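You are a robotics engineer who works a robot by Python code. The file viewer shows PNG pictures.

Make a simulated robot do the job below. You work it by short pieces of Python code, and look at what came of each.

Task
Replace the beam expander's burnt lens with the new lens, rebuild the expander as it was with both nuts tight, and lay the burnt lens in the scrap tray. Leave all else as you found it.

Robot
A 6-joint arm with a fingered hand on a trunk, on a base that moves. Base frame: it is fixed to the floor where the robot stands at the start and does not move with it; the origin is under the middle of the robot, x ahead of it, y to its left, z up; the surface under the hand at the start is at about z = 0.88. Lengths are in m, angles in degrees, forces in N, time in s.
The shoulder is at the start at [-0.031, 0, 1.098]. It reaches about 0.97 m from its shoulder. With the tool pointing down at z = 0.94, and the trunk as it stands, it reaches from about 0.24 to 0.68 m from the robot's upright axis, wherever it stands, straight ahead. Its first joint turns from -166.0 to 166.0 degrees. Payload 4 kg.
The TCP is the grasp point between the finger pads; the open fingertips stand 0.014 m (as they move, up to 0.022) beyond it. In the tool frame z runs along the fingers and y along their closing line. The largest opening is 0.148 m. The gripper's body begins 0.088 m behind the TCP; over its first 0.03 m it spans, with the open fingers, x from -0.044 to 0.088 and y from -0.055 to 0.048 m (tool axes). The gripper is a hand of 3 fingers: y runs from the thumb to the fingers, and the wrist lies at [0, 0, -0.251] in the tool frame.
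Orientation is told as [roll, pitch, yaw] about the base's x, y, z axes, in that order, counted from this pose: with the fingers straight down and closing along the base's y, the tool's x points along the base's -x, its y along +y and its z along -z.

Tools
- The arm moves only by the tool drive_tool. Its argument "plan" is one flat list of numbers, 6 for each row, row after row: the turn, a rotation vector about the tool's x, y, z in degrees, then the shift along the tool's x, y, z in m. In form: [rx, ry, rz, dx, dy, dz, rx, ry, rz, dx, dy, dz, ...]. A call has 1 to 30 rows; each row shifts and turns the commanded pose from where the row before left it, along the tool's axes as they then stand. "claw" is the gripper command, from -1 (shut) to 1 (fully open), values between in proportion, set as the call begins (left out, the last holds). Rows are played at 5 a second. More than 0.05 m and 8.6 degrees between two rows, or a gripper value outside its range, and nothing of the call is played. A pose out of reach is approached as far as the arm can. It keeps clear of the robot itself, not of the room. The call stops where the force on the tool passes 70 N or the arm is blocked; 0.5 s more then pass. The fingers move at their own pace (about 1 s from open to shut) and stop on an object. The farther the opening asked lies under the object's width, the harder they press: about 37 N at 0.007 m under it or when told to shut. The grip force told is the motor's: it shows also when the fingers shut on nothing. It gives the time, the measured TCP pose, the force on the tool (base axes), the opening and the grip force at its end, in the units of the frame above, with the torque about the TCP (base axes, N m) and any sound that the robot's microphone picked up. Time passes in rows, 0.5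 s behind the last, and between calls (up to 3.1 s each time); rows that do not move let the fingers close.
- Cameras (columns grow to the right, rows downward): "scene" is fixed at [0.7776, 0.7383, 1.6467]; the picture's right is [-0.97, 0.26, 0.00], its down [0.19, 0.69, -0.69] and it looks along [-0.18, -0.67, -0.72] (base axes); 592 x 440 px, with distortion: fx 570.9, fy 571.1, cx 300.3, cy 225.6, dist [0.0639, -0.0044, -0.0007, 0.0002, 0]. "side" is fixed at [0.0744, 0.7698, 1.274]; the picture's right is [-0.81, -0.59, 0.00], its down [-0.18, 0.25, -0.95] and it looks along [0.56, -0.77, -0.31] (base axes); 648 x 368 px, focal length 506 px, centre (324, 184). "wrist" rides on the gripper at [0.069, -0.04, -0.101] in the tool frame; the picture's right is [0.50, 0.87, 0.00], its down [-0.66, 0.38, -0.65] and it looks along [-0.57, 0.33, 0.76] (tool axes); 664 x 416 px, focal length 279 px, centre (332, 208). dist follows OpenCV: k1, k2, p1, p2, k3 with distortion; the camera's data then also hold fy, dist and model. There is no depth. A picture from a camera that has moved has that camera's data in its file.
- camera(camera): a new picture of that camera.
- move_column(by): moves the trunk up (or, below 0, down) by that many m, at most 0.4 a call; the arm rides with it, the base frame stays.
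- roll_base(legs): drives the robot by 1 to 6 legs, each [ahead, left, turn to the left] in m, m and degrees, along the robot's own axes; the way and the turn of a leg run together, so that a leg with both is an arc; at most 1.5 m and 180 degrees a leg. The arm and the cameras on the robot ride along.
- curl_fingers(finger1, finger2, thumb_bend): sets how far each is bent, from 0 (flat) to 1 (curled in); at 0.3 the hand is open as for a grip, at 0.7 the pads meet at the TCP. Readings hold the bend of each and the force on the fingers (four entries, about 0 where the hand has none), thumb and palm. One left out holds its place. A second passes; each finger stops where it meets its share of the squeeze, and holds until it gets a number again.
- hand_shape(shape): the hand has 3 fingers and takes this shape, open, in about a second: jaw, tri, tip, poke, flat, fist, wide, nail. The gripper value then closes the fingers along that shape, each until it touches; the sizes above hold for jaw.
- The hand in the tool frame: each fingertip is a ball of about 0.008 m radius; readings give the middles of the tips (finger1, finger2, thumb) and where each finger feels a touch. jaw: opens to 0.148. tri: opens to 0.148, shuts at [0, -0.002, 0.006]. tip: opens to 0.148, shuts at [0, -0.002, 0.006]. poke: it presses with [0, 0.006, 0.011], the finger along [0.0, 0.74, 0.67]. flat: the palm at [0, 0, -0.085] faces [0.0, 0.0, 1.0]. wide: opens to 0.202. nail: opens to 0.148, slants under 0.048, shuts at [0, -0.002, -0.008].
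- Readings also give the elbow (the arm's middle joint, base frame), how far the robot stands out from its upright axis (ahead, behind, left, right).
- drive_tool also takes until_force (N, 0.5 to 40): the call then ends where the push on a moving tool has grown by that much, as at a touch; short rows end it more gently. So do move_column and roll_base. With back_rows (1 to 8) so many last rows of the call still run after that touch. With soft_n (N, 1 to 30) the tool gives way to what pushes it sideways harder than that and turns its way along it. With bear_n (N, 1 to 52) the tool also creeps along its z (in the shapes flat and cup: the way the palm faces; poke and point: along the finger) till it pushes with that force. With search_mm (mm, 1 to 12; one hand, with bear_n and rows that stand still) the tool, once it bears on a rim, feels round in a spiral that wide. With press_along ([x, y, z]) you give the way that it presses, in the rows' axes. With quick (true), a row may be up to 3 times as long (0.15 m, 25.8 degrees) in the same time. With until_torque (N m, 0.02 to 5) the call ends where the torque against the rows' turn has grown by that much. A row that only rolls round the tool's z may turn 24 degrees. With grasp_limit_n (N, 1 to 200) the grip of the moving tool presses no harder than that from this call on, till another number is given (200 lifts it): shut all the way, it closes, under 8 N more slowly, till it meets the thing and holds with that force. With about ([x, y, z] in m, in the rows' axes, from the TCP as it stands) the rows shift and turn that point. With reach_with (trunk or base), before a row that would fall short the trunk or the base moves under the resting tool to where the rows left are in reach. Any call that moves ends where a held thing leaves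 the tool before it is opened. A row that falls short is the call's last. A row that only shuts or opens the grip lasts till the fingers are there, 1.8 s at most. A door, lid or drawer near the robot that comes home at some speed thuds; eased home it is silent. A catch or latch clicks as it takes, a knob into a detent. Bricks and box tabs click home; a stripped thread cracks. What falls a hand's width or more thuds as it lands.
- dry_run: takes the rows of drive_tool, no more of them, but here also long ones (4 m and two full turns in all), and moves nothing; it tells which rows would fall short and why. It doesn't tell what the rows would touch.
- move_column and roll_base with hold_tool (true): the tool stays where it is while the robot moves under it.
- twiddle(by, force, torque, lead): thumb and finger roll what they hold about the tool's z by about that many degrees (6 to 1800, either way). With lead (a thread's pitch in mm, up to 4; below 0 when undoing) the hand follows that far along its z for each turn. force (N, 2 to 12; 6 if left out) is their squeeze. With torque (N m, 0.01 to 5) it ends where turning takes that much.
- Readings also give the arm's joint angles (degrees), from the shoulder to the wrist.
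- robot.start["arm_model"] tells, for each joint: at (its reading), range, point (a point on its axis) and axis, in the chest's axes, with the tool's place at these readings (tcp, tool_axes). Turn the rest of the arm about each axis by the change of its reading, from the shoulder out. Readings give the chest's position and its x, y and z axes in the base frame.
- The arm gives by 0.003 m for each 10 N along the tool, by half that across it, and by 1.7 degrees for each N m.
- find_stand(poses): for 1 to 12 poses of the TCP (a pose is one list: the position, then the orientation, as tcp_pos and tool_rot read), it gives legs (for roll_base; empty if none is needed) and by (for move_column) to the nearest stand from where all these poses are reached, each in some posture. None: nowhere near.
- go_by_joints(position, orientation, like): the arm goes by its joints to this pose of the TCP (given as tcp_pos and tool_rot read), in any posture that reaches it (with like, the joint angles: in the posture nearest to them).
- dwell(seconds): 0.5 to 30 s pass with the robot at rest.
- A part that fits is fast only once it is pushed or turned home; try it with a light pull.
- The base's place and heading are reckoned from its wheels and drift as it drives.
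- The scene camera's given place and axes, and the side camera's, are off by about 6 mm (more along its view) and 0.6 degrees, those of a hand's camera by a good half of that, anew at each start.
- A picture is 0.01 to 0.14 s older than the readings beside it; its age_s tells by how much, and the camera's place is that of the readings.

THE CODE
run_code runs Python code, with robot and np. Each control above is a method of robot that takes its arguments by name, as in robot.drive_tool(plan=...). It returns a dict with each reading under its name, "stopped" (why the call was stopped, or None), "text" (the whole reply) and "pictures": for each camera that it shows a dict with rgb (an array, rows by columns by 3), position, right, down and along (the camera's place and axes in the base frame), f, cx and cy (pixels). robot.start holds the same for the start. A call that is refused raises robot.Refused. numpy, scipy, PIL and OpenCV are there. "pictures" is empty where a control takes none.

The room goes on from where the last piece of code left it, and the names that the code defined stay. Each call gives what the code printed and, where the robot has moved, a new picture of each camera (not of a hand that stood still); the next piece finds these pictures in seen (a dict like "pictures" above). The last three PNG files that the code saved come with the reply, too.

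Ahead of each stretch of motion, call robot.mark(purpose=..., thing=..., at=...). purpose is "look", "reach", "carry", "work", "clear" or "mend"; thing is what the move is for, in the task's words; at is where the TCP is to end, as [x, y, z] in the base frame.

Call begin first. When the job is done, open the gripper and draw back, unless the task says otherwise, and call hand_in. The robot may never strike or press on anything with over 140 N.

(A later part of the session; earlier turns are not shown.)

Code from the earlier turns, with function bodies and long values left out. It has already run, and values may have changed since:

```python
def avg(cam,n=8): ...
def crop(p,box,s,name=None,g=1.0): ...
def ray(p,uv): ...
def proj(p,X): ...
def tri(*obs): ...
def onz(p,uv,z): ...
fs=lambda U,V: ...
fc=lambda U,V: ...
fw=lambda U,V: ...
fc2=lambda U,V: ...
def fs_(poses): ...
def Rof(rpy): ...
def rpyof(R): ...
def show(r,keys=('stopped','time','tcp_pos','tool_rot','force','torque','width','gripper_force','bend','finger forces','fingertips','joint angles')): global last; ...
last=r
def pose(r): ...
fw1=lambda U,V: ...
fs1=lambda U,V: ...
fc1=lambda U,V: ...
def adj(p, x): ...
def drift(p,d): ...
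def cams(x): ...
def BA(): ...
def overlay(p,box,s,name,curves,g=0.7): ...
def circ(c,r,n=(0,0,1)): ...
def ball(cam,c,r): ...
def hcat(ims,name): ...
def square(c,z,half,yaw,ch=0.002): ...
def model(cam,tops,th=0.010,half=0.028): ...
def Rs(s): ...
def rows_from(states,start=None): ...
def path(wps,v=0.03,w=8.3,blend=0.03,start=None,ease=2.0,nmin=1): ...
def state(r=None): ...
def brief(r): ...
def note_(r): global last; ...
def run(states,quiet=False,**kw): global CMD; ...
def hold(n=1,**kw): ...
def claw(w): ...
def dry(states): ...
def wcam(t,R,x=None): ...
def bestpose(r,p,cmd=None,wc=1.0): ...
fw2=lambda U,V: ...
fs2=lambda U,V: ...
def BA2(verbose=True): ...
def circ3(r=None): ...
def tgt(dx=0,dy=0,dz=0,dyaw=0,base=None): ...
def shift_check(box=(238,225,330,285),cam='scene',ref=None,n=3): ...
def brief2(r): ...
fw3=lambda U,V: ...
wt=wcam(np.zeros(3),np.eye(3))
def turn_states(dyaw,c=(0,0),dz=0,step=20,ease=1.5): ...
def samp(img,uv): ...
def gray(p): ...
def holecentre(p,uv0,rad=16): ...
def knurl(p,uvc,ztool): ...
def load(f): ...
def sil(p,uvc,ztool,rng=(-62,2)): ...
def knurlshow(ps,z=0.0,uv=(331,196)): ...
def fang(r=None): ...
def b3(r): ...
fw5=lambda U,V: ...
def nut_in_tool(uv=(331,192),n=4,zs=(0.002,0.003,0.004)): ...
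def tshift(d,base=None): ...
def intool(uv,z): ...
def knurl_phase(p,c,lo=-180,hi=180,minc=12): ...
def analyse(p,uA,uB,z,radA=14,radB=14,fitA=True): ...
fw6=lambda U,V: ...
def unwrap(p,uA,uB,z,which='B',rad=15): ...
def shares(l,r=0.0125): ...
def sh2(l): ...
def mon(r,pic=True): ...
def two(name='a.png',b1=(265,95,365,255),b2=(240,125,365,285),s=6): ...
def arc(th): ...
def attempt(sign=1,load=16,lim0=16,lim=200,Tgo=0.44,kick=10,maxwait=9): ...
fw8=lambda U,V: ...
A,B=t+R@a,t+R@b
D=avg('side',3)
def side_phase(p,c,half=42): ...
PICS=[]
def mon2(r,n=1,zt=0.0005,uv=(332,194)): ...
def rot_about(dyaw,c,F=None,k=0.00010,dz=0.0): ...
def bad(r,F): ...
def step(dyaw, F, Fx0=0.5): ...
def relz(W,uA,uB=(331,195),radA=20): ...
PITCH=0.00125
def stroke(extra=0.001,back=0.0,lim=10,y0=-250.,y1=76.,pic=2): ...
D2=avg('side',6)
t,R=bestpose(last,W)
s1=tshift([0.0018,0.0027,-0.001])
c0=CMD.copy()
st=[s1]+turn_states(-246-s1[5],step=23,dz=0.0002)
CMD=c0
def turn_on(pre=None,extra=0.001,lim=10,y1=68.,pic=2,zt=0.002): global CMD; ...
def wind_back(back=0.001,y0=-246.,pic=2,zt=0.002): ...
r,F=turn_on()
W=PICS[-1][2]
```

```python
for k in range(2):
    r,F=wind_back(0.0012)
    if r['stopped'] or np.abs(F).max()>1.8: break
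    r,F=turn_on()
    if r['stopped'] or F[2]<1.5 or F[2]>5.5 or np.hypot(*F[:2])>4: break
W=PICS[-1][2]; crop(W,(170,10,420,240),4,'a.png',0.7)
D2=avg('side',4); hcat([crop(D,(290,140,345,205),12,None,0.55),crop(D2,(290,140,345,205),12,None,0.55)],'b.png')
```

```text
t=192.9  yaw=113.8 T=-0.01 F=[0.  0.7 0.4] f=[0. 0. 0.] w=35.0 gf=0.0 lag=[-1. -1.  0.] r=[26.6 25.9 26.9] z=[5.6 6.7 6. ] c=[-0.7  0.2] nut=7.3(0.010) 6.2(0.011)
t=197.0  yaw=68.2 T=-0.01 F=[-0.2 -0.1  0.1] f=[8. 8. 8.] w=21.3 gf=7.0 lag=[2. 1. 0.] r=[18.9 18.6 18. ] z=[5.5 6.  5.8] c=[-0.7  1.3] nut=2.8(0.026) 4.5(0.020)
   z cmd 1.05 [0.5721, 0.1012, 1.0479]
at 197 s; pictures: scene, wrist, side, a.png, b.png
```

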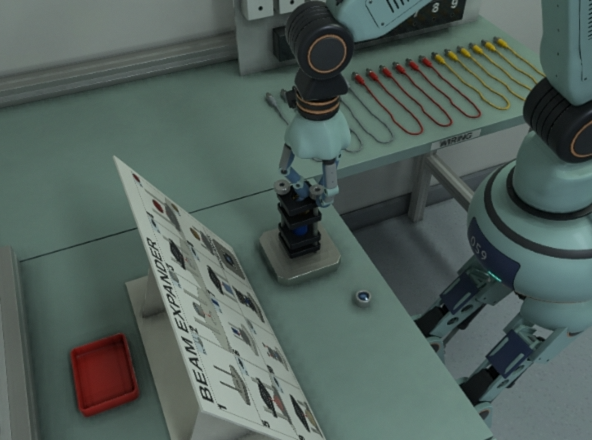

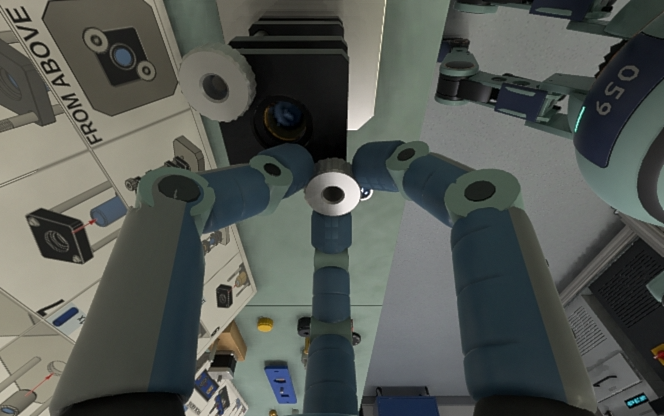

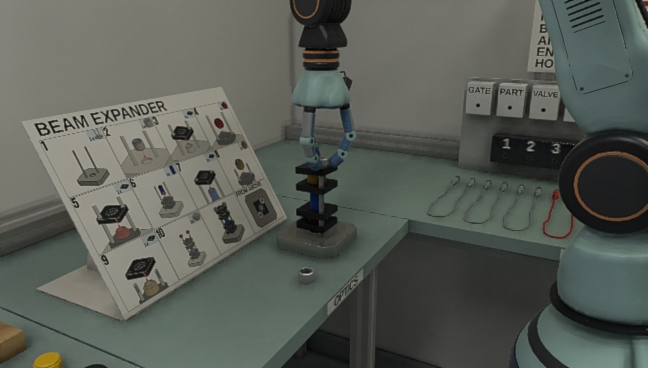

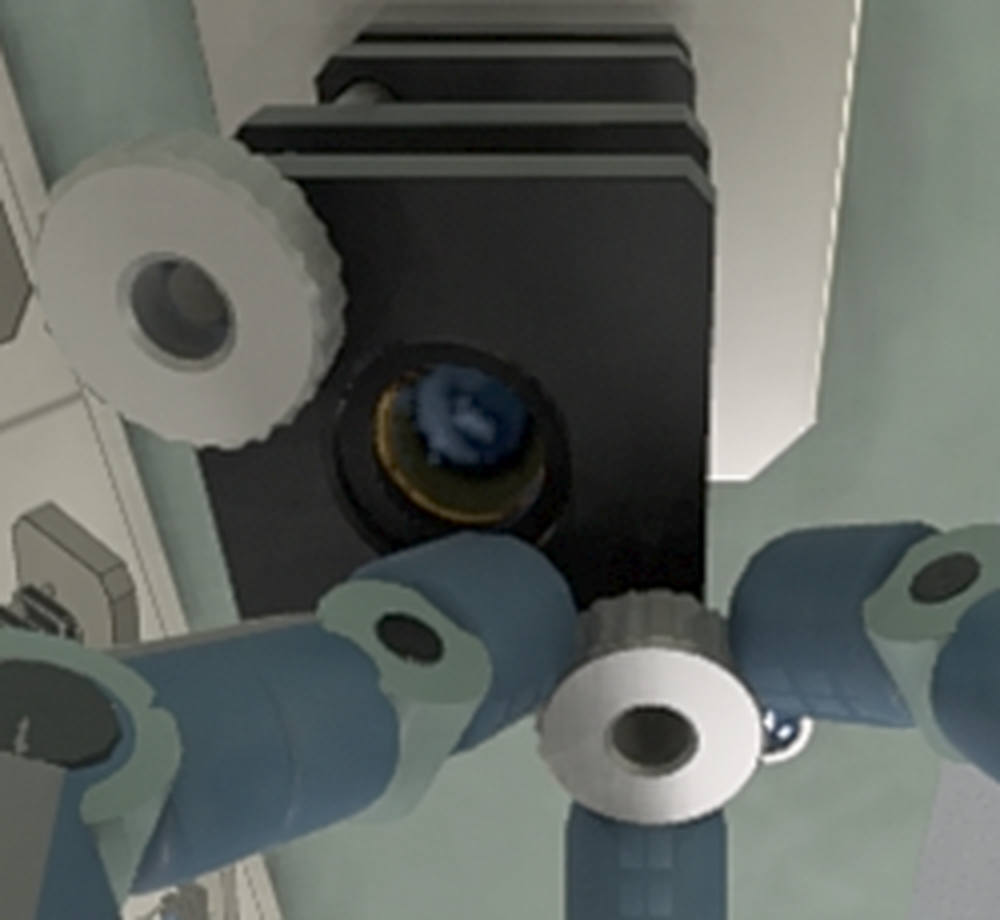

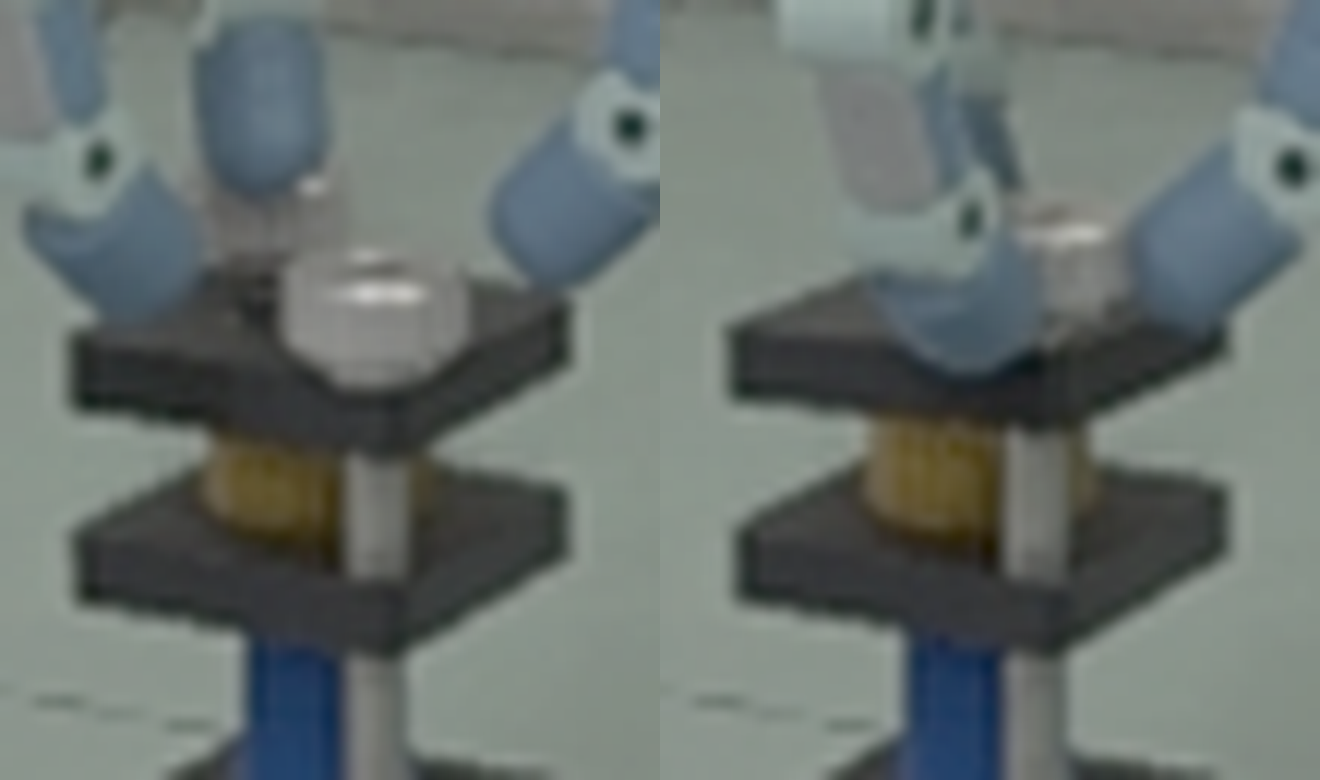

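```python
NB=np.array([0.558,-0.045]); NA=np.array([0.628,-0.055])
robot.mark(purpose="carry",thing="nut",at=[NB[0],NB[1],0.899])
r=run([tgt(dz=0.004),tgt(dz=0.009)],until_force=4,quiet=True); F,Tz,f,ph=mon2(r,1,0.0015)
if not r['stopped'] and F[2]<1.5:
    w=[np.r_[CMD[:2],1.080,0,0,60],np.r_[NB[0]+0.002,NB[1]+0.02,1.07,0,0,5],np.r_[NB,1.0,0,0,-25],np.r_[NB,0.908,0,0,-60]]
    st=path(w,v=0.03,w=16,blend=[0.012,0.04,0.04]); print(len(st))
    try: r=run(st,quiet=True)
    except robot.Refused as e:
        print('refused',e); r=run(path(w,v=0.03,w=8.3,blend=[0.012,0.04,0.04]),quiet=True)
    mon2(r,2,0.0015); b3(r)
```

```text
t=197.7  yaw=67.9 T=0.00 F=[-0.  -0.3 -0. ] f=[6. 7. 6.] w=20.8 gf=6.9 lag=[0. 1. 0.] r=[18.9 18.6 18. ] z=[6.3 6.  5.8] c=[-0.4  1.1] nut=1.4(0.023) 5.4(0.008)
13
refused row 2 steps farther than a row can; nothing moved
t=201.6  yaw=-59.8 T=0.00 F=[ 0.4 -0.6 -0.7] f=[6. 6. 6.] w=20.8 gf=6.9 lag=[ 1. -2.  3.] r=[20.  19.  17.4] z=[5.9 6.  5.8] c=[-0.1  1.4] nut=11.1(0.011) 12.8(0.027)
t=201.6  pos=[ 0.5572 -0.0445  0.9077] yaw=-59.8 F=[-0.7  0.   0.7] Ftool=[ 0.4 -0.6 -0.7] Tz=0.0 w=0.0208 gf=6.9 ff=[6.0, 6.4, 6.2] lag=[ 1. -2.  3.] tipz=[5.9 6.  5.8] J7=-53.8
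at 202 s; pictures: scene, wrist, side
```

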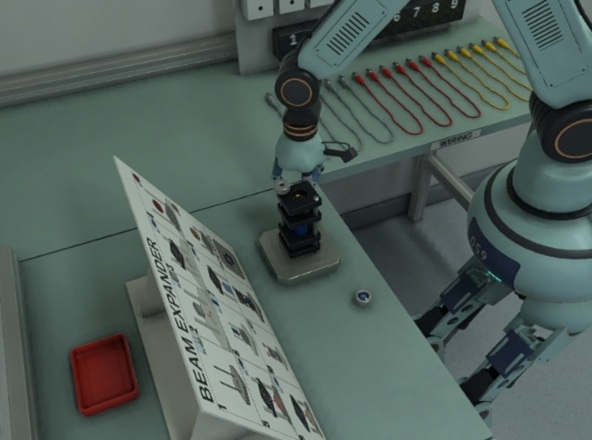

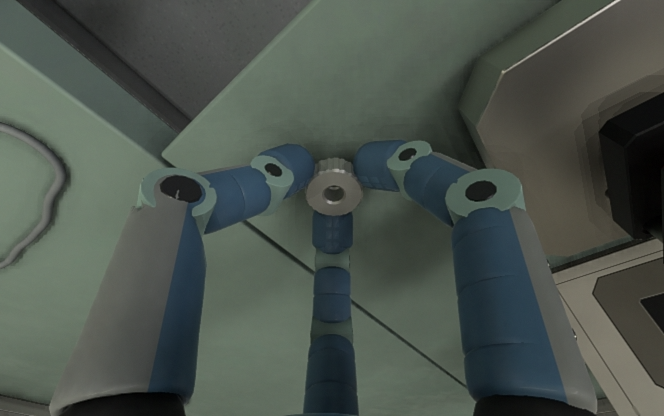

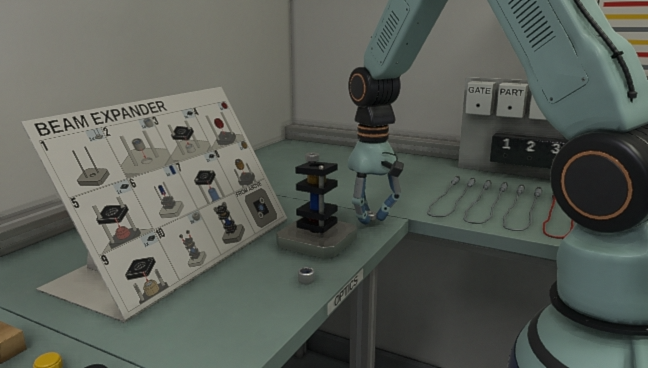

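```python
def touch_down(d=0.014,stp=0.002,f=2.0,fast=0.0,**kw):
    """lower until a touch; returns reading"""
    zs=list(np.arange(0.004,fast+1e-6,0.004)); z0=zs[-1] if zs else 0
    zs+=list(np.arange(z0+stp,d+1e-6,stp))
    return run([tgt(dz=-z) for z in zs],until_force=f,quiet=True,**kw)
r=touch_down(0.016,fast=0.004); b3(r); mon2(r,2,0.0015); print(r.get('touch'))
```

```text
resynced
t=203.6 stopped in row 7: the force on the tool changed by as much as was asked; the commanded pose now lies on the row's line, as far along as the tool got pos=[ 0.5584 -0.0441  0.8944] yaw=-59.5 F=[-0.2  0.2  0.9] Ftool=[ 0.3 -0.1 -0.9] Tz=-0.01 w=0.0207 gf=8.8 ff=[8.0, 8.5, 7.6] lag=[2. 2. 3.] tipz=[5.9 5.9 5.8] J7=-54.4
t=203.6 stopped in row 7: the force on the tool changed by as much as was asked; the commanded pose now lies on the row's line, as far along as the tool got yaw=-59.5 T=0.01 F=[ 0.3 -0.1 -0.9] f=[8. 8. 8.] w=20.7 gf=8.8 lag=[2. 2. 3.] r=[19.  18.3 17.4] z=[5.9 5.9 5.8] c=[-0.2  1.4] nut=11.4(0.015) 13.7(0.010)
[[0.012, 0.0078, 0.0058], [-0.0111, 0.0071, 0.0061], [0.0, -0.012, 0.0059]]
at 204 s; pictures: scene, wrist, side
```

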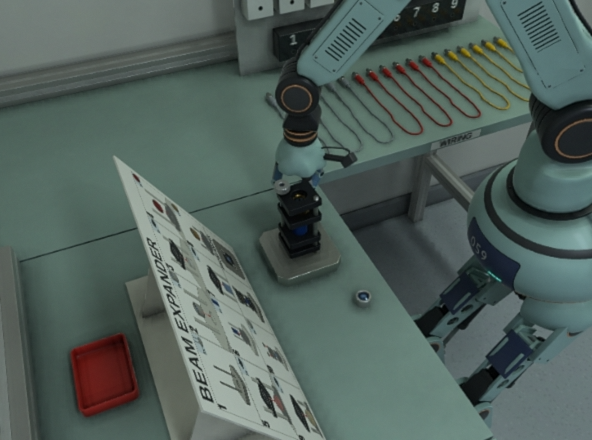

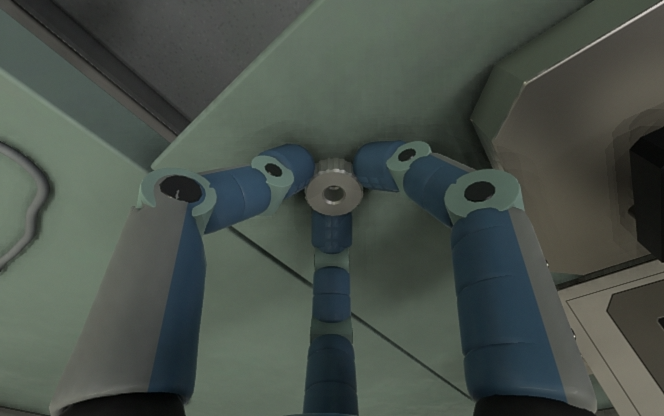

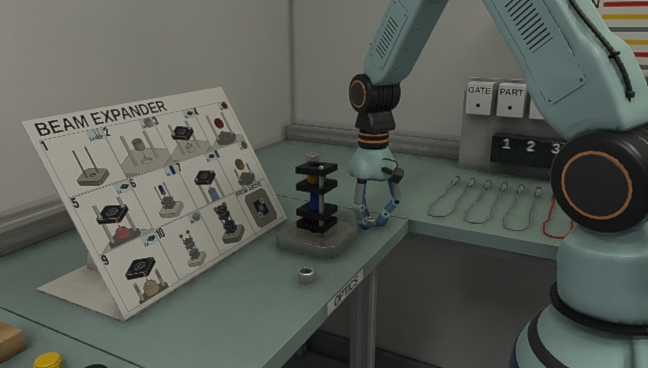

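```python
def run(states,quiet=True,**kw):
    global CMD
    states=list(states)
    while states:
        ch,states=states[:30],states[30:]; c0=CMD.copy()
        r=robot.drive_tool(plan=rows_from(ch),**kw)
        if r['stopped'] or 'bear_n' in kw or 'soft_n' in kw:
            CMD=ch[-1].copy(); m=state(r)
            import re; mm=re.search(r'row (\d+)',r['stopped'] or '')
            if mm and "row's line" in r['stopped']:
                k=min(int(mm.group(1)),len(ch)); a=([c0]+ch)[k-1]; b=ch[k-1]; d=b-a; wv=np.array([1,1,1,.001,.001,.001])**2
                u=((m-a)*d*wv).sum()/max((d*d*wv).sum(),1e-12); CMD=a+d*np.clip(u,-6,3)
            else: CMD=m
            note_(r); print('resynced',CMD.round(4))
            if r['stopped']: break
        else: CMD=ch[-1].copy(); note_(r)
    return r
def flow(wps,v=0.03,w=8.3,wz=23,blend=0.03,ease=2.0,vend=None):
    """rounded path; rows that only go along the tool's z may roll faster"""
    s0=CMD.copy(); P=[s0]+[np.array(p,float) for p in wps]; pts=[P[0]]
    for i in range(1,len(P)-1):
        a,b,c=P[i-1],P[i],P[i+1]; la=max(np.linalg.norm(b[:3]-a[:3]),1e-6); lc=max(np.linalg.norm(c[:3]-b[:3]),1e-6)
        bl=blend[i-1] if hasattr(blend,'__len__') else blend
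        p0=b+(a-b)*min(0.5,bl/la); p2=b+(c-b)*min(0.5,bl/lc)
        for t in np.linspace(0,1,13): pts.append((1-t)**2*p0+2*t*(1-t)*b+t*t*p2)
    pts.append(P[-1]); D=[pts[0]]
    for a,b in zip(pts[:-1],pts[1:]):
        n=max(1,int(max(np.linalg.norm(b[:3]-a[:3])/0.0005,np.linalg.norm(b[3:]-a[3:])/0.25)))
        D+=[a+(b-a)*k/n for k in range(1,n+1)]
    D=np.array(D)
    def cost(a,b):
        d=b-a; vert=np.abs(d[[0,1,3,4]]).max()<1e-9 and np.abs(a[3:5]).max()<1e-9
        return max(np.linalg.norm(d[:3])/v,np.linalg.norm(d[3:])/(wz if vert else w))
    L=np.r_[0,np.cumsum([cost(a,b) for a,b in zip(D[:-1],D[1:])])]
    out=[]; i=0; k=0
    while i<len(D)-1:
        rem=L[-1]-L[i]; sp=min(1,(k+0.7)/ease,max(0.3,np.sqrt(2*rem/ease)-0.5/ease)) if ease>0 else 1
        j=i+1
        while j<len(D)-1 and cost(D[i],D[j+1])<=sp and L[j+1]-L[i]<=sp*1.05: j+=1
        if L[-1]-L[j]<0.08 and cost(D[i],D[-1])<=1: j=len(D)-1
        out.append(D[j].copy()); i=j; k+=1
    return out
CMD=np.r_[NB,0.8944,0,0,-60.]
robot.mark(purpose="clear",thing="nut",at=[NB[0],NB[1],0.93])
r=hold(1,claw=claw(0.040)); W=avg('wrist',2); uvc,_=holecentre(W,(333,195),17); t,R=bestpose(last,W,CMD); NBp=t+R@intool(uvc,0.0015); print('nut B parked',NBp)
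robot.mark(purpose="reach",thing="nut",at=[A[0],A[1],1.043])
st=flow([np.r_[NB,0.96,0,0,-64],np.r_[NB,1.075,0,0,-190],np.r_[A[0]-0.0003,A[1],1.075,0,0,-243],np.r_[A[0]-0.0003,A[1],1.058,0,0,-250]],blend=[0.01,0.02,0.012])
print(len(st)); print(np.array(st)[:,[0,1,2,5]].round(3))
r=run(st); b3(r); W=avg('wrist',3)
uvc,ax=holecentre(W,proj(wt,np.array([[0,0,0.0165]]))[0],15); t,R=bestpose(last,W,CMD); print(uvc,intool(uvc,t[2]-1.0413),t)
crop(W,(170,10,420,240),4,'a.png',0.7)
```

```text
nut B parked [ 0.5582 -0.0443  0.8939]
19
[[   0.558   -0.045    0.904  -60.611]
 [   0.558   -0.045    0.929  -62.138]
 [   0.558   -0.045    0.959  -66.289]
 [   0.558   -0.045    0.983  -89.227]
 [   0.558   -0.045    1.004 -112.008]
 [   0.558   -0.045    1.025 -134.79 ]
 [   0.558   -0.045    1.045 -157.572]
 [   0.558   -0.045    1.055 -168.087]
 [   0.558   -0.044    1.062 -176.34 ]
 [   0.56    -0.042    1.069 -184.517]
 [   0.563   -0.036    1.074 -192.815]
 [   0.571   -0.022    1.075 -201.078]
 [   0.58    -0.004    1.075 -209.257]
 [   0.589    0.013    1.075 -217.436]
 [   0.599    0.03     1.075 -225.615]
 [   0.608    0.047    1.075 -233.795]
 [   0.617    0.063    1.074 -241.903]
 [   0.619    0.067    1.064 -247.375]
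 [   0.619    0.067    1.058 -250.   ]]
Traceback (most recent call last):
  File "code89", line 50, in <module>
    r=run(st); b3(r); W=avg('wrist',3)
  File "code89", line 7, in run
    r=robot.drive_tool(plan=rows_from(ch),**kw)
Refused: row 4 steps farther than a row can; nothing moved
at 205 s; pictures: scene, wrist, side
```

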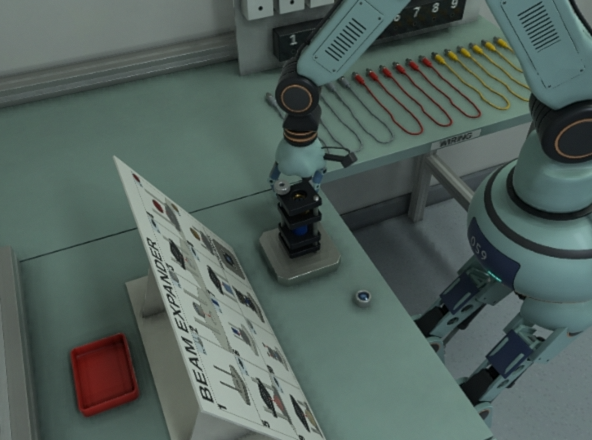

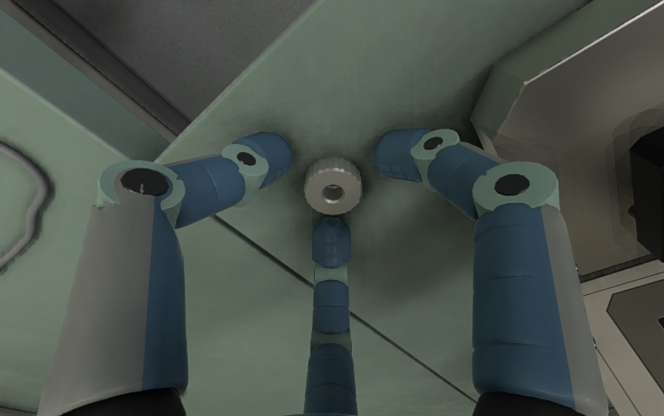

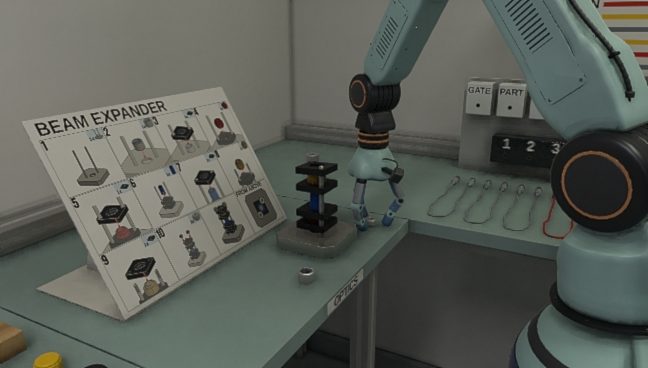

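```python
flow.__defaults__=(0.03,8.3,8.3,0.03,2.0,None)
st=flow([np.r_[NB,0.96,0,0,-85],np.r_[NB[0]+0.003,NB[1]+0.005,1.075,0,0,-150],np.r_[A[0]-0.0003,A[1],1.080,0,0,-232],np.r_[A[0]-0.0003,A[1],1.058,0,0,-250]],blend=[0.01,0.03,0.012])
print(len(st))
r=run(st); b3(r); W=avg('wrist',3)
uvc,ax=holecentre(W,proj(wt,np.array([[0,0,0.0165]]))[0],15); t,R=bestpose(last,W,CMD); print(uvc,intool(uvc,t[2]-1.0413),t)
crop(W,(170,10,420,240),4,'a.png',0.7)
```

```text
25
t=210.3  pos=[0.6185 0.0652 1.0583] yaw=-250.1 F=[-0.2  0.8  1.2] Ftool=[-0.8 -0.1 -1.2] Tz=-0.01 w=0.0412 gf=0.1 ff=[0.0, 0.1, 0.1] lag=[-2.  1.  1.] tipz=[6.9 5.4 5.7] J7=154.9
Traceback (most recent call last):
  File "code90", line 6, in <module>
    uvc,ax=holecentre(W,proj(wt,np.array([[0,0,0.0165]]))[0],15); t,R=bestpose(last,W,CMD); print(uvc,intool(uvc,t[2]-1.0413),t)
           ~~~~~~~~~~^^^^^^^^^^^^^^^^^^^^^^^^^^^^^^^^^^^^^^^^^^^
  File "code24", line 6, in holecentre
    g=gray(p); u0,v0=uv0
               ^^^^^
TypeError: cannot unpack non-iterable numpy.float64 object
at 210 s; pictures: scene, wrist, side
```

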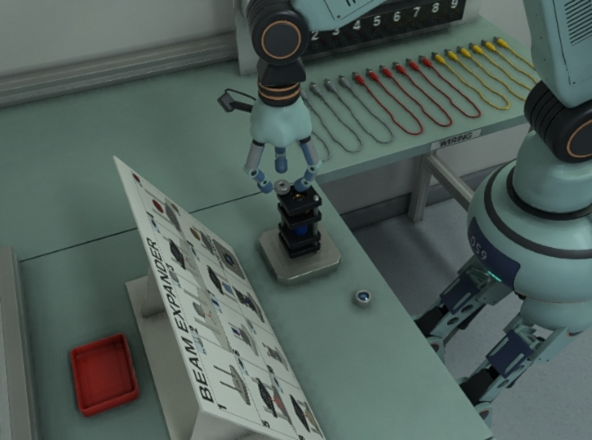

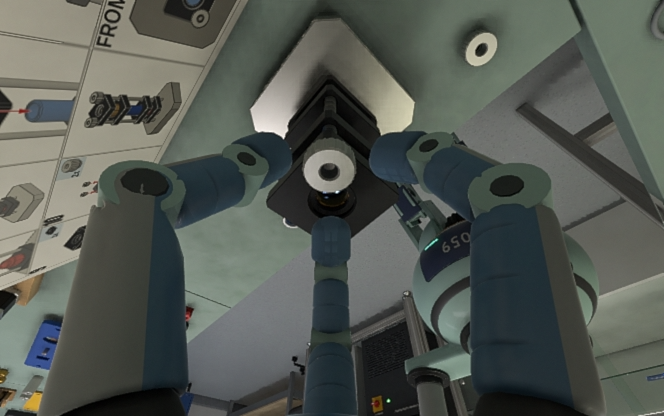

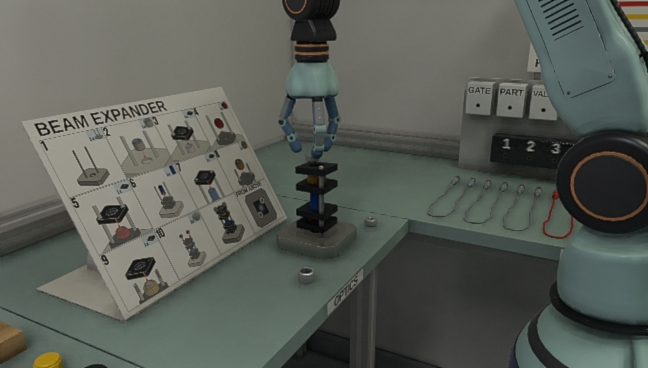

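```python
uvc,ax=holecentre(W,(329,172),15); t,R=bestpose(last,W,CMD); c=intool(uvc,t[2]-1.0413); print(uvc,c,t,t+R@c)
s=tshift([c[0]+0.0002,c[1]-0.0003,0]); s[2]=1.0428
r=run(flow([s],v=0.008)); F,Tz,f,ph=mon2(r,2,0.0015,(332,192))
robot.mark(purpose="work",thing="nut",at=[float(s[0]),float(s[1]),1.048])
```

```text
[329.2169 172.12  ] [ 0.0001 -0.0013  0.0169] [0.6194 0.0659 1.0582] [0.6206 0.0662 1.0413]
t=211.5  yaw=110.0 T=0.01 F=[-0.9  0.  -0.3] f=[0. 0. 0.] w=41.2 gf=0.1 lag=[-2.  1.  1.] r=[26.9 29.  27.8] z=[6.9 5.4 5.7] c=[ 0.5 -0.8] nut=11.8(0.002) 0.0(0.014)
at 212 s; pictures: scene, wrist, side
```

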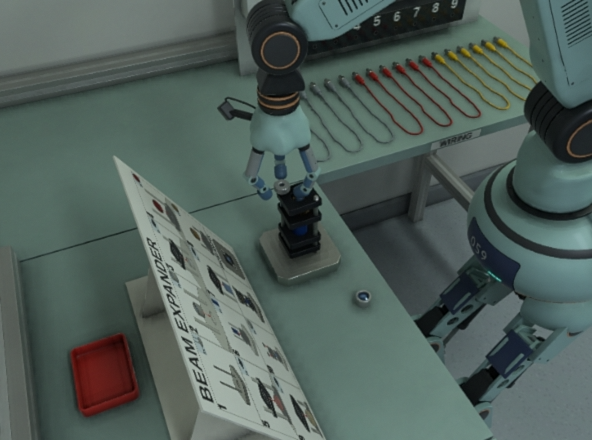

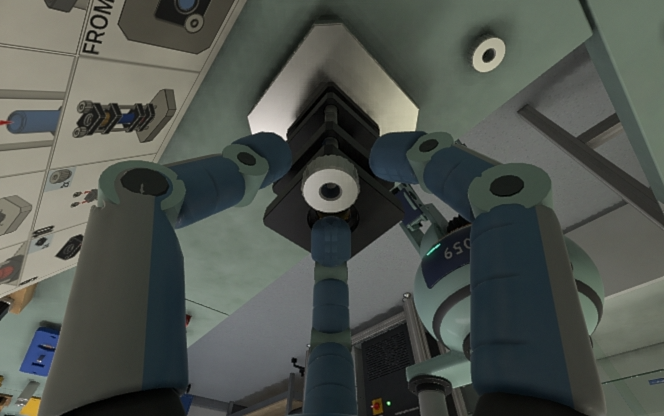

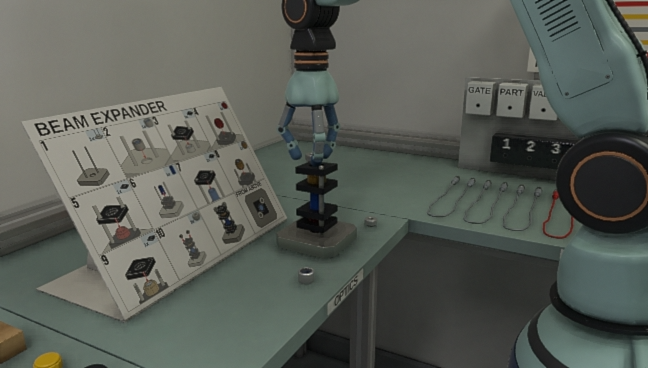

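```python
r=run([tshift([0.0006,-0.0007,0])]*3,claw=claw(0.014),grasp_limit_n=15); F,Tz,f,ph=mon2(r,1,0.0015,(332,192))
r=run(turn_states(16,step=5,ease=1.0)); F,Tz,f,ph=mon2(r,1,0.0015,(332,192))
if Tz<0.15 and np.hypot(*F[:2])<4.5:
    r=run(turn_states(24,step=8,ease=1.0,dz=0.0001)); F,Tz,f,ph=mon2(r,1,0.0015,(332,192))
```

```text
t=213.3  yaw=110.0 T=-0.00 F=[-0.2  0.7  0. ] f=[8. 8. 7.] w=23.9 gf=10.6 lag=[-1.  2. -1.] r=[18.7 18.4 18.3] z=[4.3 5.3 5.2] c=[-0.3  0.1] nut=13.6(0.005) 14.4(0.013)
t=214.6  yaw=125.8 T=0.13 F=[-0.8  3.8 -0.1] f=[12. 11. 10.] w=24.3 gf=14.7 lag=[ 6.  5. -1.] r=[18.3 18.5 18.3] z=[4.7 5.  5.2] c=[-0.4  0.6] nut=8.3(0.005) 0.7(0.015)
t=215.9  yaw=149.8 T=0.28 F=[-1.1 -2.1 -0.3] f=[12. 15. 12.] w=24.4 gf=15.2 lag=[ 1. 13.  0.] r=[17.3 17.8 17.5] z=[4.8 5.2 4.9] c=[-1.5  0.7] nut=3.7(0.006) 6.2(0.017)
at 216 s; pictures: scene, wrist, side
```

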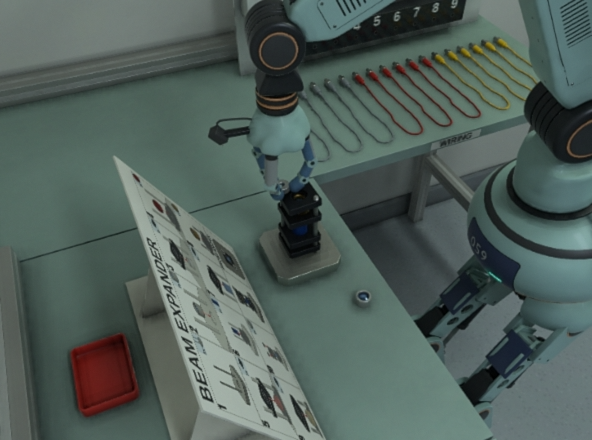

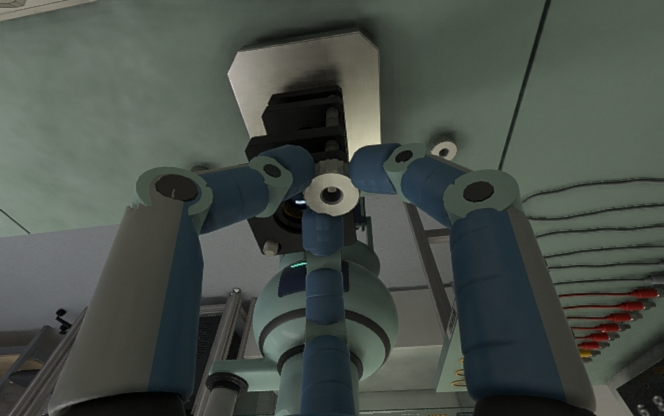

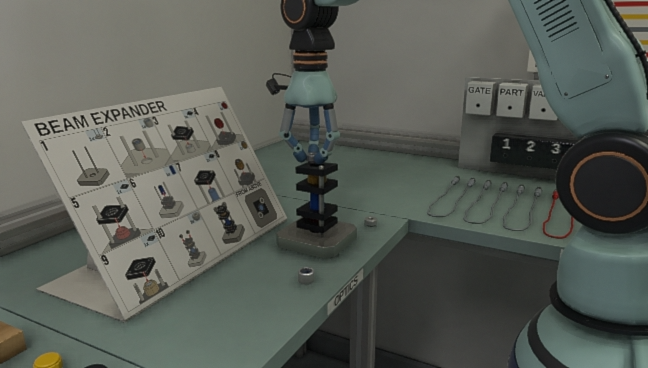

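```python
r=hold(3,claw=claw(0.033)); F,Tz,f,ph=mon2(r,2,0.0012,(332,192))
uvc,_=holecentre(PICS[-1][2],(332,192),17); c=intool(uvc,0.0012)
r=run([tshift([c[0]+0.0003,c[1],0.0008])]*4,claw=claw(0.0125),grasp_limit_n=200); F,Tz,f,ph=mon2(r,1)
r=hold(2); F,Tz,f,ph=mon2(r,1); print(r.get('touch'))
```

```text
t=217.7  yaw=150.1 T=0.02 F=[-0.4 -0.4  0.7] f=[0. 0. 0.] w=32.3 gf=0.0 lag=[-2.  1.  1.] r=[24.1 23.8 24.9] z=[5.5 5.1 6.1] c=[-0.6 -0.6] nut=0.1(0.006) 10.6(0.017)
t=219.4  yaw=150.1 T=0.06 F=[ 1.   0.1 -0.3] f=[34. 35. 36.] w=19.9 gf=37.5 lag=[ 3. -4.  0.] r=[16.7 17.8 16.1] z=[6.  5.9 5.5] c=[-0.7  0.5] nut=11.5(0.009) 8.7(0.020)
t=220.0  yaw=150.1 T=0.03 F=[ 1.5 -0.5  0.2] f=[34. 36. 36.] w=19.9 gf=36.4 lag=[ 3. -4.  0.] r=[16.7 17.8 16.1] z=[6.  5.9 5.5] c=[-0.7  0.5] nut=11.4(0.009) 8.8(0.021)
[[0.0112, 0.0073, 0.0058], [-0.0128, 0.0072, 0.006], [-0.0007, -0.0122, 0.0054]]
at 220 s; pictures: scene, wrist, side
```

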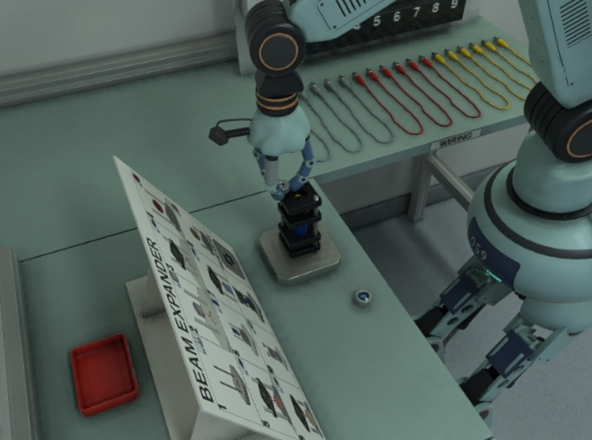

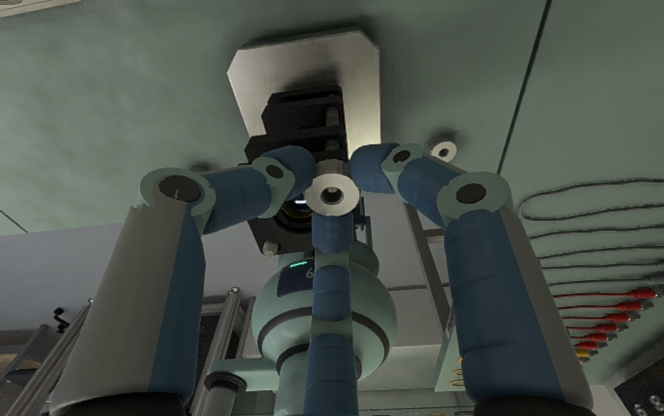

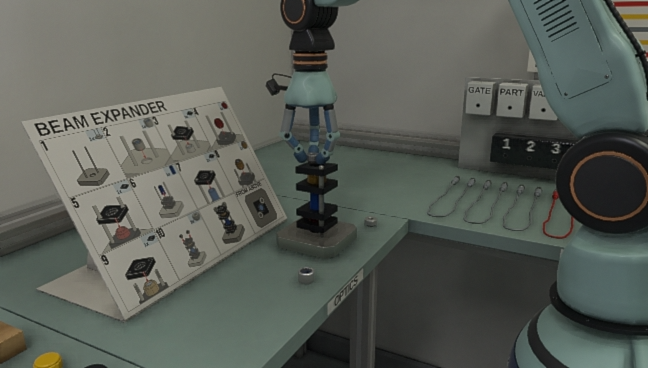

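```python
def load_loop(n,sign=1,Tstop=0.5,lagmax=7,dy0=2.0,pic=1):
    global F,Tz
    for i in range(n):
        lag=sign*fang(last)[:2].mean()
        dy=sign*(dy0 if lag<lagmax else (dy0/2 if lag<lagmax+2 else 0))
        a=np.clip(0.45+0.18*(sign*F[0]-0.5),0,1)
        s=rot_about(dy,(-0.0006,-0.0133*a),np.array([F[0]-0.5*sign,F[1],0]),k=0.00007)
        r=run([s]); F,Tz,f,ph=mon2(r,pic)
        if bad(r,F):
            print('abort'); r=hold(1,claw=claw(0.036)); mon2(r,1); return 'abort'
        if sign*Tz>Tstop: return 'T'
    return 'n'
print(load_loop(12,Tstop=0.42))
```

```text
t=220.5  yaw=151.9 T=0.12 F=[ 2.5 -0.8 -0. ] f=[33. 36. 36.] w=19.9 gf=37.1 lag=[3. 2. 0.] r=[16.7 18.1 16.1] z=[6.  5.7 5.5] c=[-1.   0.6] nut=6.4(0.008) 9.0(0.023)
t=220.9  yaw=153.8 T=0.07 F=[ 2.8 -0.5  0.2] f=[33. 37. 37.] w=20.0 gf=37.3 lag=[6. 2. 0.] r=[17.4 18.1 16.1] z=[5.7 5.7 5.5] c=[-1.   0.5] nut=13.6(0.006) 8.7(0.019)
t=221.4  yaw=156.0 T=0.08 F=[ 0.3 -0.3 -1.1] f=[33. 39. 37.] w=20.0 gf=37.2 lag=[9. 5. 0.] r=[16.5 19.2 16.1] z=[4.7 6.1 5.5] c=[-1.2  0.4] nut=5.3(0.008) 8.5(0.007)
t=222.0  yaw=156.9 T=0.12 F=[-0.7  0.1  1.2] f=[34. 38. 36.] w=20.0 gf=37.1 lag=[9. 5. 0.] r=[16.5 19.2 16.1] z=[4.7 6.1 5.5] c=[-1.1  0.5] nut=5.4(0.016) 8.6(0.009)
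t=222.5  yaw=157.7 T=0.07 F=[-0.4 -0.4  0.6] f=[35. 38. 35.] w=20.0 gf=36.9 lag=[10.  5.  0.] r=[17.5 19.2 16.1] z=[4.6 6.1 5.5] c=[-1.   0.6] nut=6.4(0.014) 9.3(0.014)
t=222.8  yaw=158.5 T=0.07 F=[-2.1 -1.8 -0.5] f=[35. 36. 36.] w=20.0 gf=37.1 lag=[8. 1. 0.] r=[17.2 17.4 16.1] z=[5.3 5.3 5.5] c=[-1.   0.5] nut=6.3(0.016) 7.1(0.006)
t=223.2  yaw=160.8 T=0.10 F=[-0.8  0.6  0.1] f=[35. 37. 34.] w=20.0 gf=36.7 lag=[10.  5.  0.] r=[16.8 20.  16.1] z=[4.6 6.2 5.5] c=[-1.   0.5] nut=6.9(0.021) 8.0(0.011)
t=223.9  yaw=161.7 T=0.20 F=[-0.2 -0.6  0.3] f=[35. 37. 34.] w=20.0 gf=36.8 lag=[10.  5.  0.] r=[16.8 20.  16.1] z=[4.6 6.2 5.5] c=[-1.   0.5] nut=6.6(0.027) 9.7(0.011)
t=224.6  yaw=162.8 T=0.23 F=[-1.2  0.5 -0.2] f=[37. 36. 34.] w=20.0 gf=36.5 lag=[11.  3.  0.] r=[16.9 18.1 16.1] z=[6.4 6.4 5.5] c=[-0.8  0.6] nut=9.1(0.027) 11.1(0.024)
resynced [   0.6226    0.0658    1.0502   -0.1       0.2    -195.9   ]
t=225.9 stopped in row 1: the held thing left the tool; the commanded pose is now the measured one yaw=164.1 T=-0.08 F=[  3.   -0.2 -16.6] f=[6. 8. 0.] w=74.2 gf=0.1 lag=[-49. -85. -11.] r=[14.7  9.5  4.4] z=[ 3.7 -0.4 -0.3] c=[3.4 0.8] nut=8.0(0.005) 14.1(0.000)
abort
t=228.3  yaw=164.3 T=-0.02 F=[ 2.   0.2 -1.7] f=[0. 0. 0.] w=36.0 gf=0.1 lag=[-1. -0.  1.] r=[25.9 25.1 25.8] z=[5.8 5.7 6.1] c=[-0.1 -1.3] nut=6.4(0.029) 3.6(0.076)
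abort
at 228 s; pictures: scene, wrist, side
```

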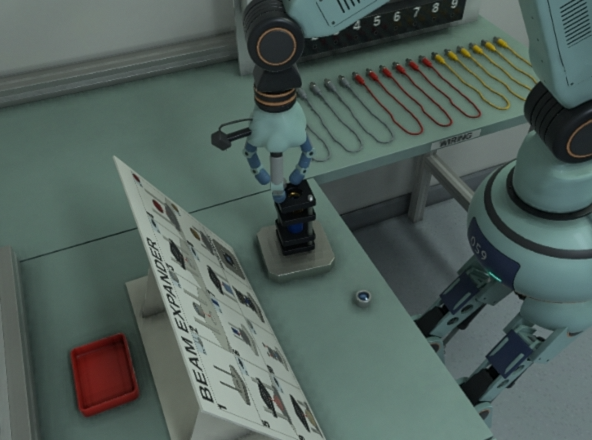

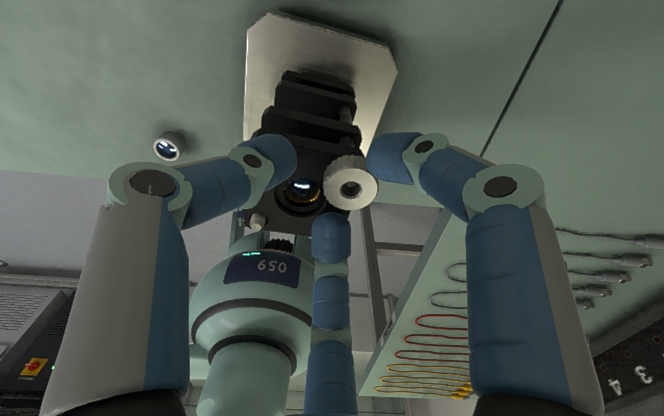

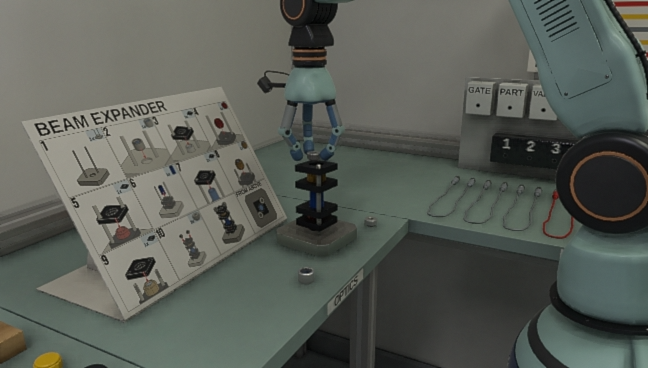

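```python
W=avg('wrist',4); print(last['text'])
crop(W,(210,0,430,250),4,'a.png',0.6)
S={c:avg(c,4) for c in ('scene','side')}
hcat([crop(S['side'],(265,135,365,265),7,None,0.55),crop(S['scene'],(245,165,345,295),7,None,0.55)],'b.png')
```

```text
time: 228.3
tcp_pos: [0.6246, 0.0642, 1.0482]
tool_rot: [-0.1, -0.3, 164.3]
force: [0.0, 0.3, 0.0]
mean force: [1.83, -0.76, 1.7]
torque: [0.04, 0.01, 0.02]
width: 0.036
gripper_force: 0.1
shape: tip
bend: [0.6, 0.6, 0.6]
finger forces: [0.1, 0.0, 0.0, 0.0, 0.1, 0.1]
fingertips: [[0.0227, 0.0124, 0.0058], [-0.0216, 0.0127, 0.0057], [0.0005, -0.0258, 0.0061]]
joint angles: [12.9, 12.9, 0.0, 97.3, 2.4, 61.5, 100.5]
elbow: [0.3061, 0.0922, 1.435]
joints allow a turn about the tool's z of: [70.0, -270.0]
trunk travel left (down, up): [-0.25, 0.067]
robot x, y, heading: [0.1627, 0.097, 8.6]
stands out: [0.56, 0.293, 0.343, 0.26]
chest position: [0.1031, 0.0884, 1.1026]
chest axes: [[0.9768, 0.1482, -0.1544], [-0.15, 0.9887, 0.0001], [0.1526, 0.0231, 0.988]]
at 228 s; pictures: a.png, b.png
```

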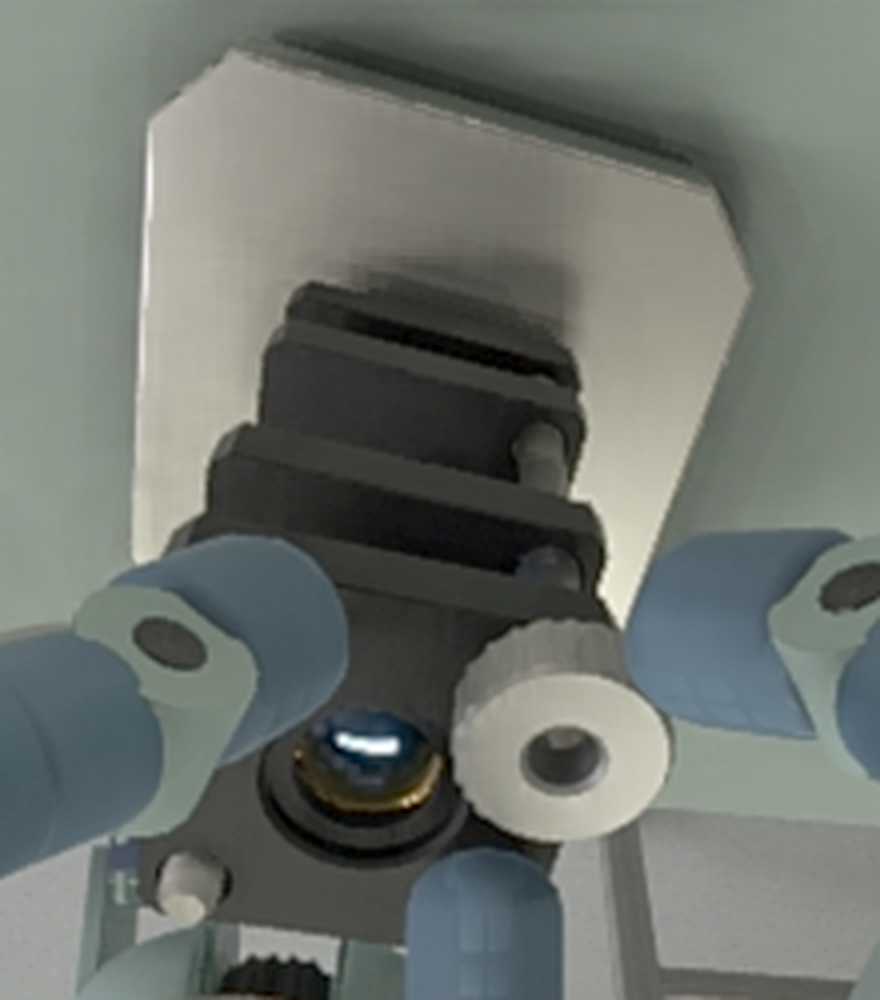

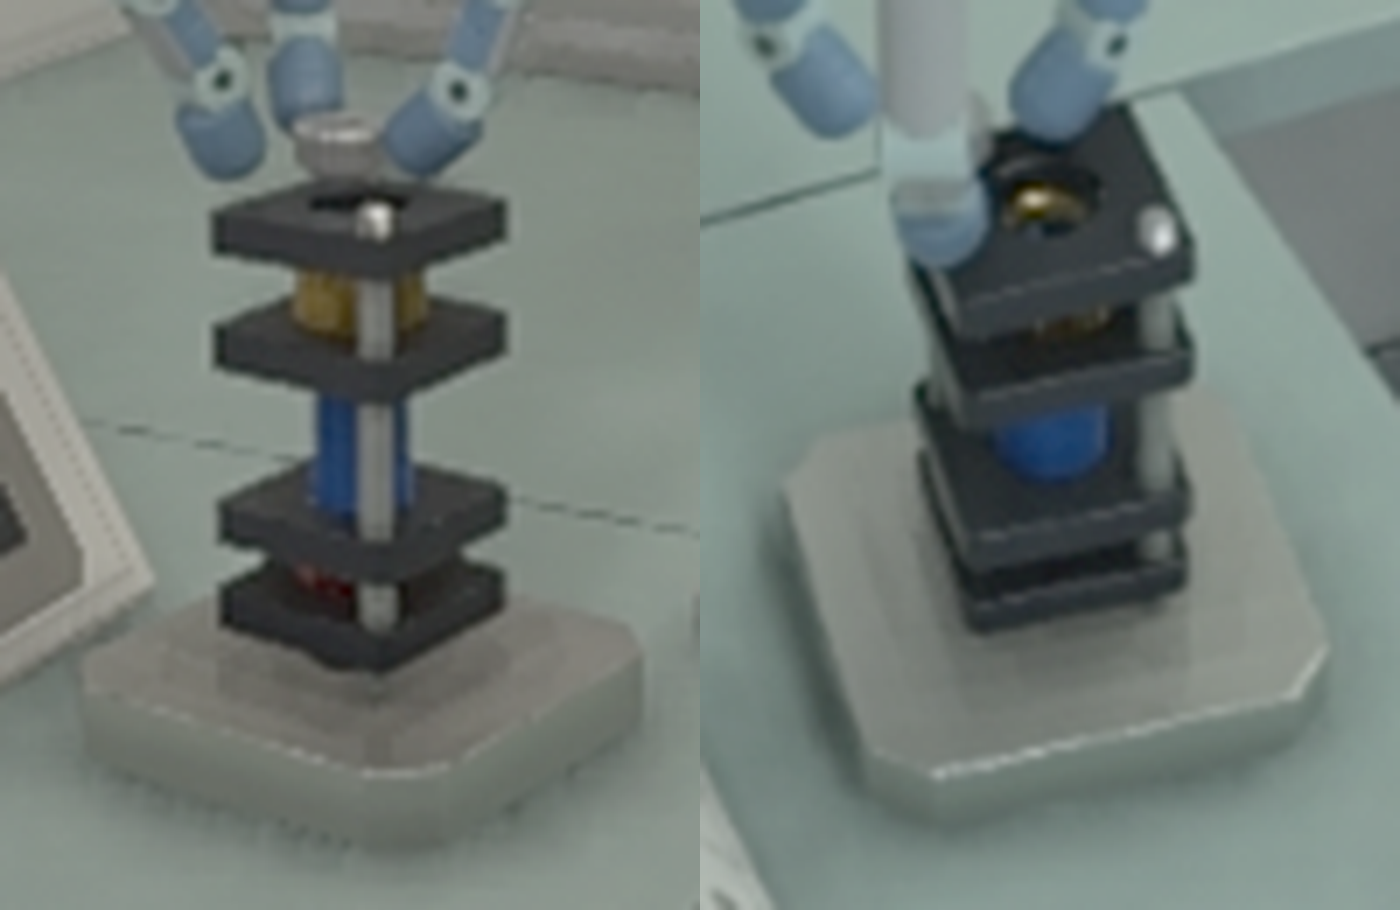

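```python
t,R=bestpose(last,W); uvc,ax=holecentre(W,(351,189),17); print(t,uvc,ax)
for zt in (1.0413,1.042):
    c=intool(uvc,t[2]-zt); print('A',c,t+R@c)
cb=intool((256.3,226.2),t[2]-1.036); print('B tip',t+R@cb)
a=t+R@intool(uvc,t[2]-1.0413); b=t+R@cb; print(np.linalg.norm((a-b)[:2]),np.degrees(np.arctan2(*(b-a)[[1,0]])),(a+b)/2)
# base corners
pts=[(210+148/4,122/4),(210+233/4,50/4),(210+710/4,186/4),(210+751/4,287/4)]
P=[t+R@intool(p,t[2]-0.903) for p in pts]; print(np.round(P,4)); print(np.degrees(np.arctan2(*(P[2]-P[1])[[1,0]])),np.linalg.norm(P[2]-P[1]))
```

```text
[0.6253 0.0648 1.0487] [350.7486 190.3724] (19.023189544677734, 23.410280227661133)
A [0.0019 0.009  0.0074] [0.6247 0.0557 1.0413]
A [0.0023 0.0087 0.0067] [0.6252 0.0558 1.042 ]
B tip [0.5855 0.0962 1.0363]
0.05637322207139349 133.9970325082574 [0.6051 0.0759 1.0388]
[[0.6474 0.1354 0.9031]
 [0.6621 0.1214 0.903 ]
 [0.6631 0.0318 0.9027]
 [0.6485 0.0173 0.9027]]
-89.35922614531358 0.08960650059873877
at 228 s; pictures: none, as the robot has not moved
```

```python
CMD=np.r_[t,-0.1,-0.2,-195.7]
A=np.array([0.6251,0.0558,1.0415])
robot.mark(purpose="mend",thing="nut",at=[A[0],A[1],1.043])
r=run(flow([np.r_[A[:2],1.0485,0,0,-212],np.r_[A[:2],1.0430,0,0,-250]],v=0.006,blend=0.003)); F,Tz,f,ph=mon2(r,2,0.0015,(332,192)); b3(r)
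```

```text
t=230.4  yaw=109.6 T=-0.03 F=[-0.1  0.4  0.4] f=[0. 0. 0.] w=35.1 gf=0.0 lag=[-1.  3.  1.] r=[25.9 28.4 25.8] z=[5.8 7.4 6.1] c=[-2.5  1.2] nut=3.9(0.001) 12.9(0.004)
t=230.4  pos=[0.6215 0.0564 1.0365] yaw=-250.4 F=[-0.4  0.  -0.4] Ftool=[-0.1  0.4  0.4] Tz=0.03 w=0.0351 gf=0.0 ff=[0.0, 0.0, 0.0] lag=[-1.  3.  1.] tipz=[5.8 7.4 6.1] J7=154.2
at 230 s; pictures: scene, wrist, side
```

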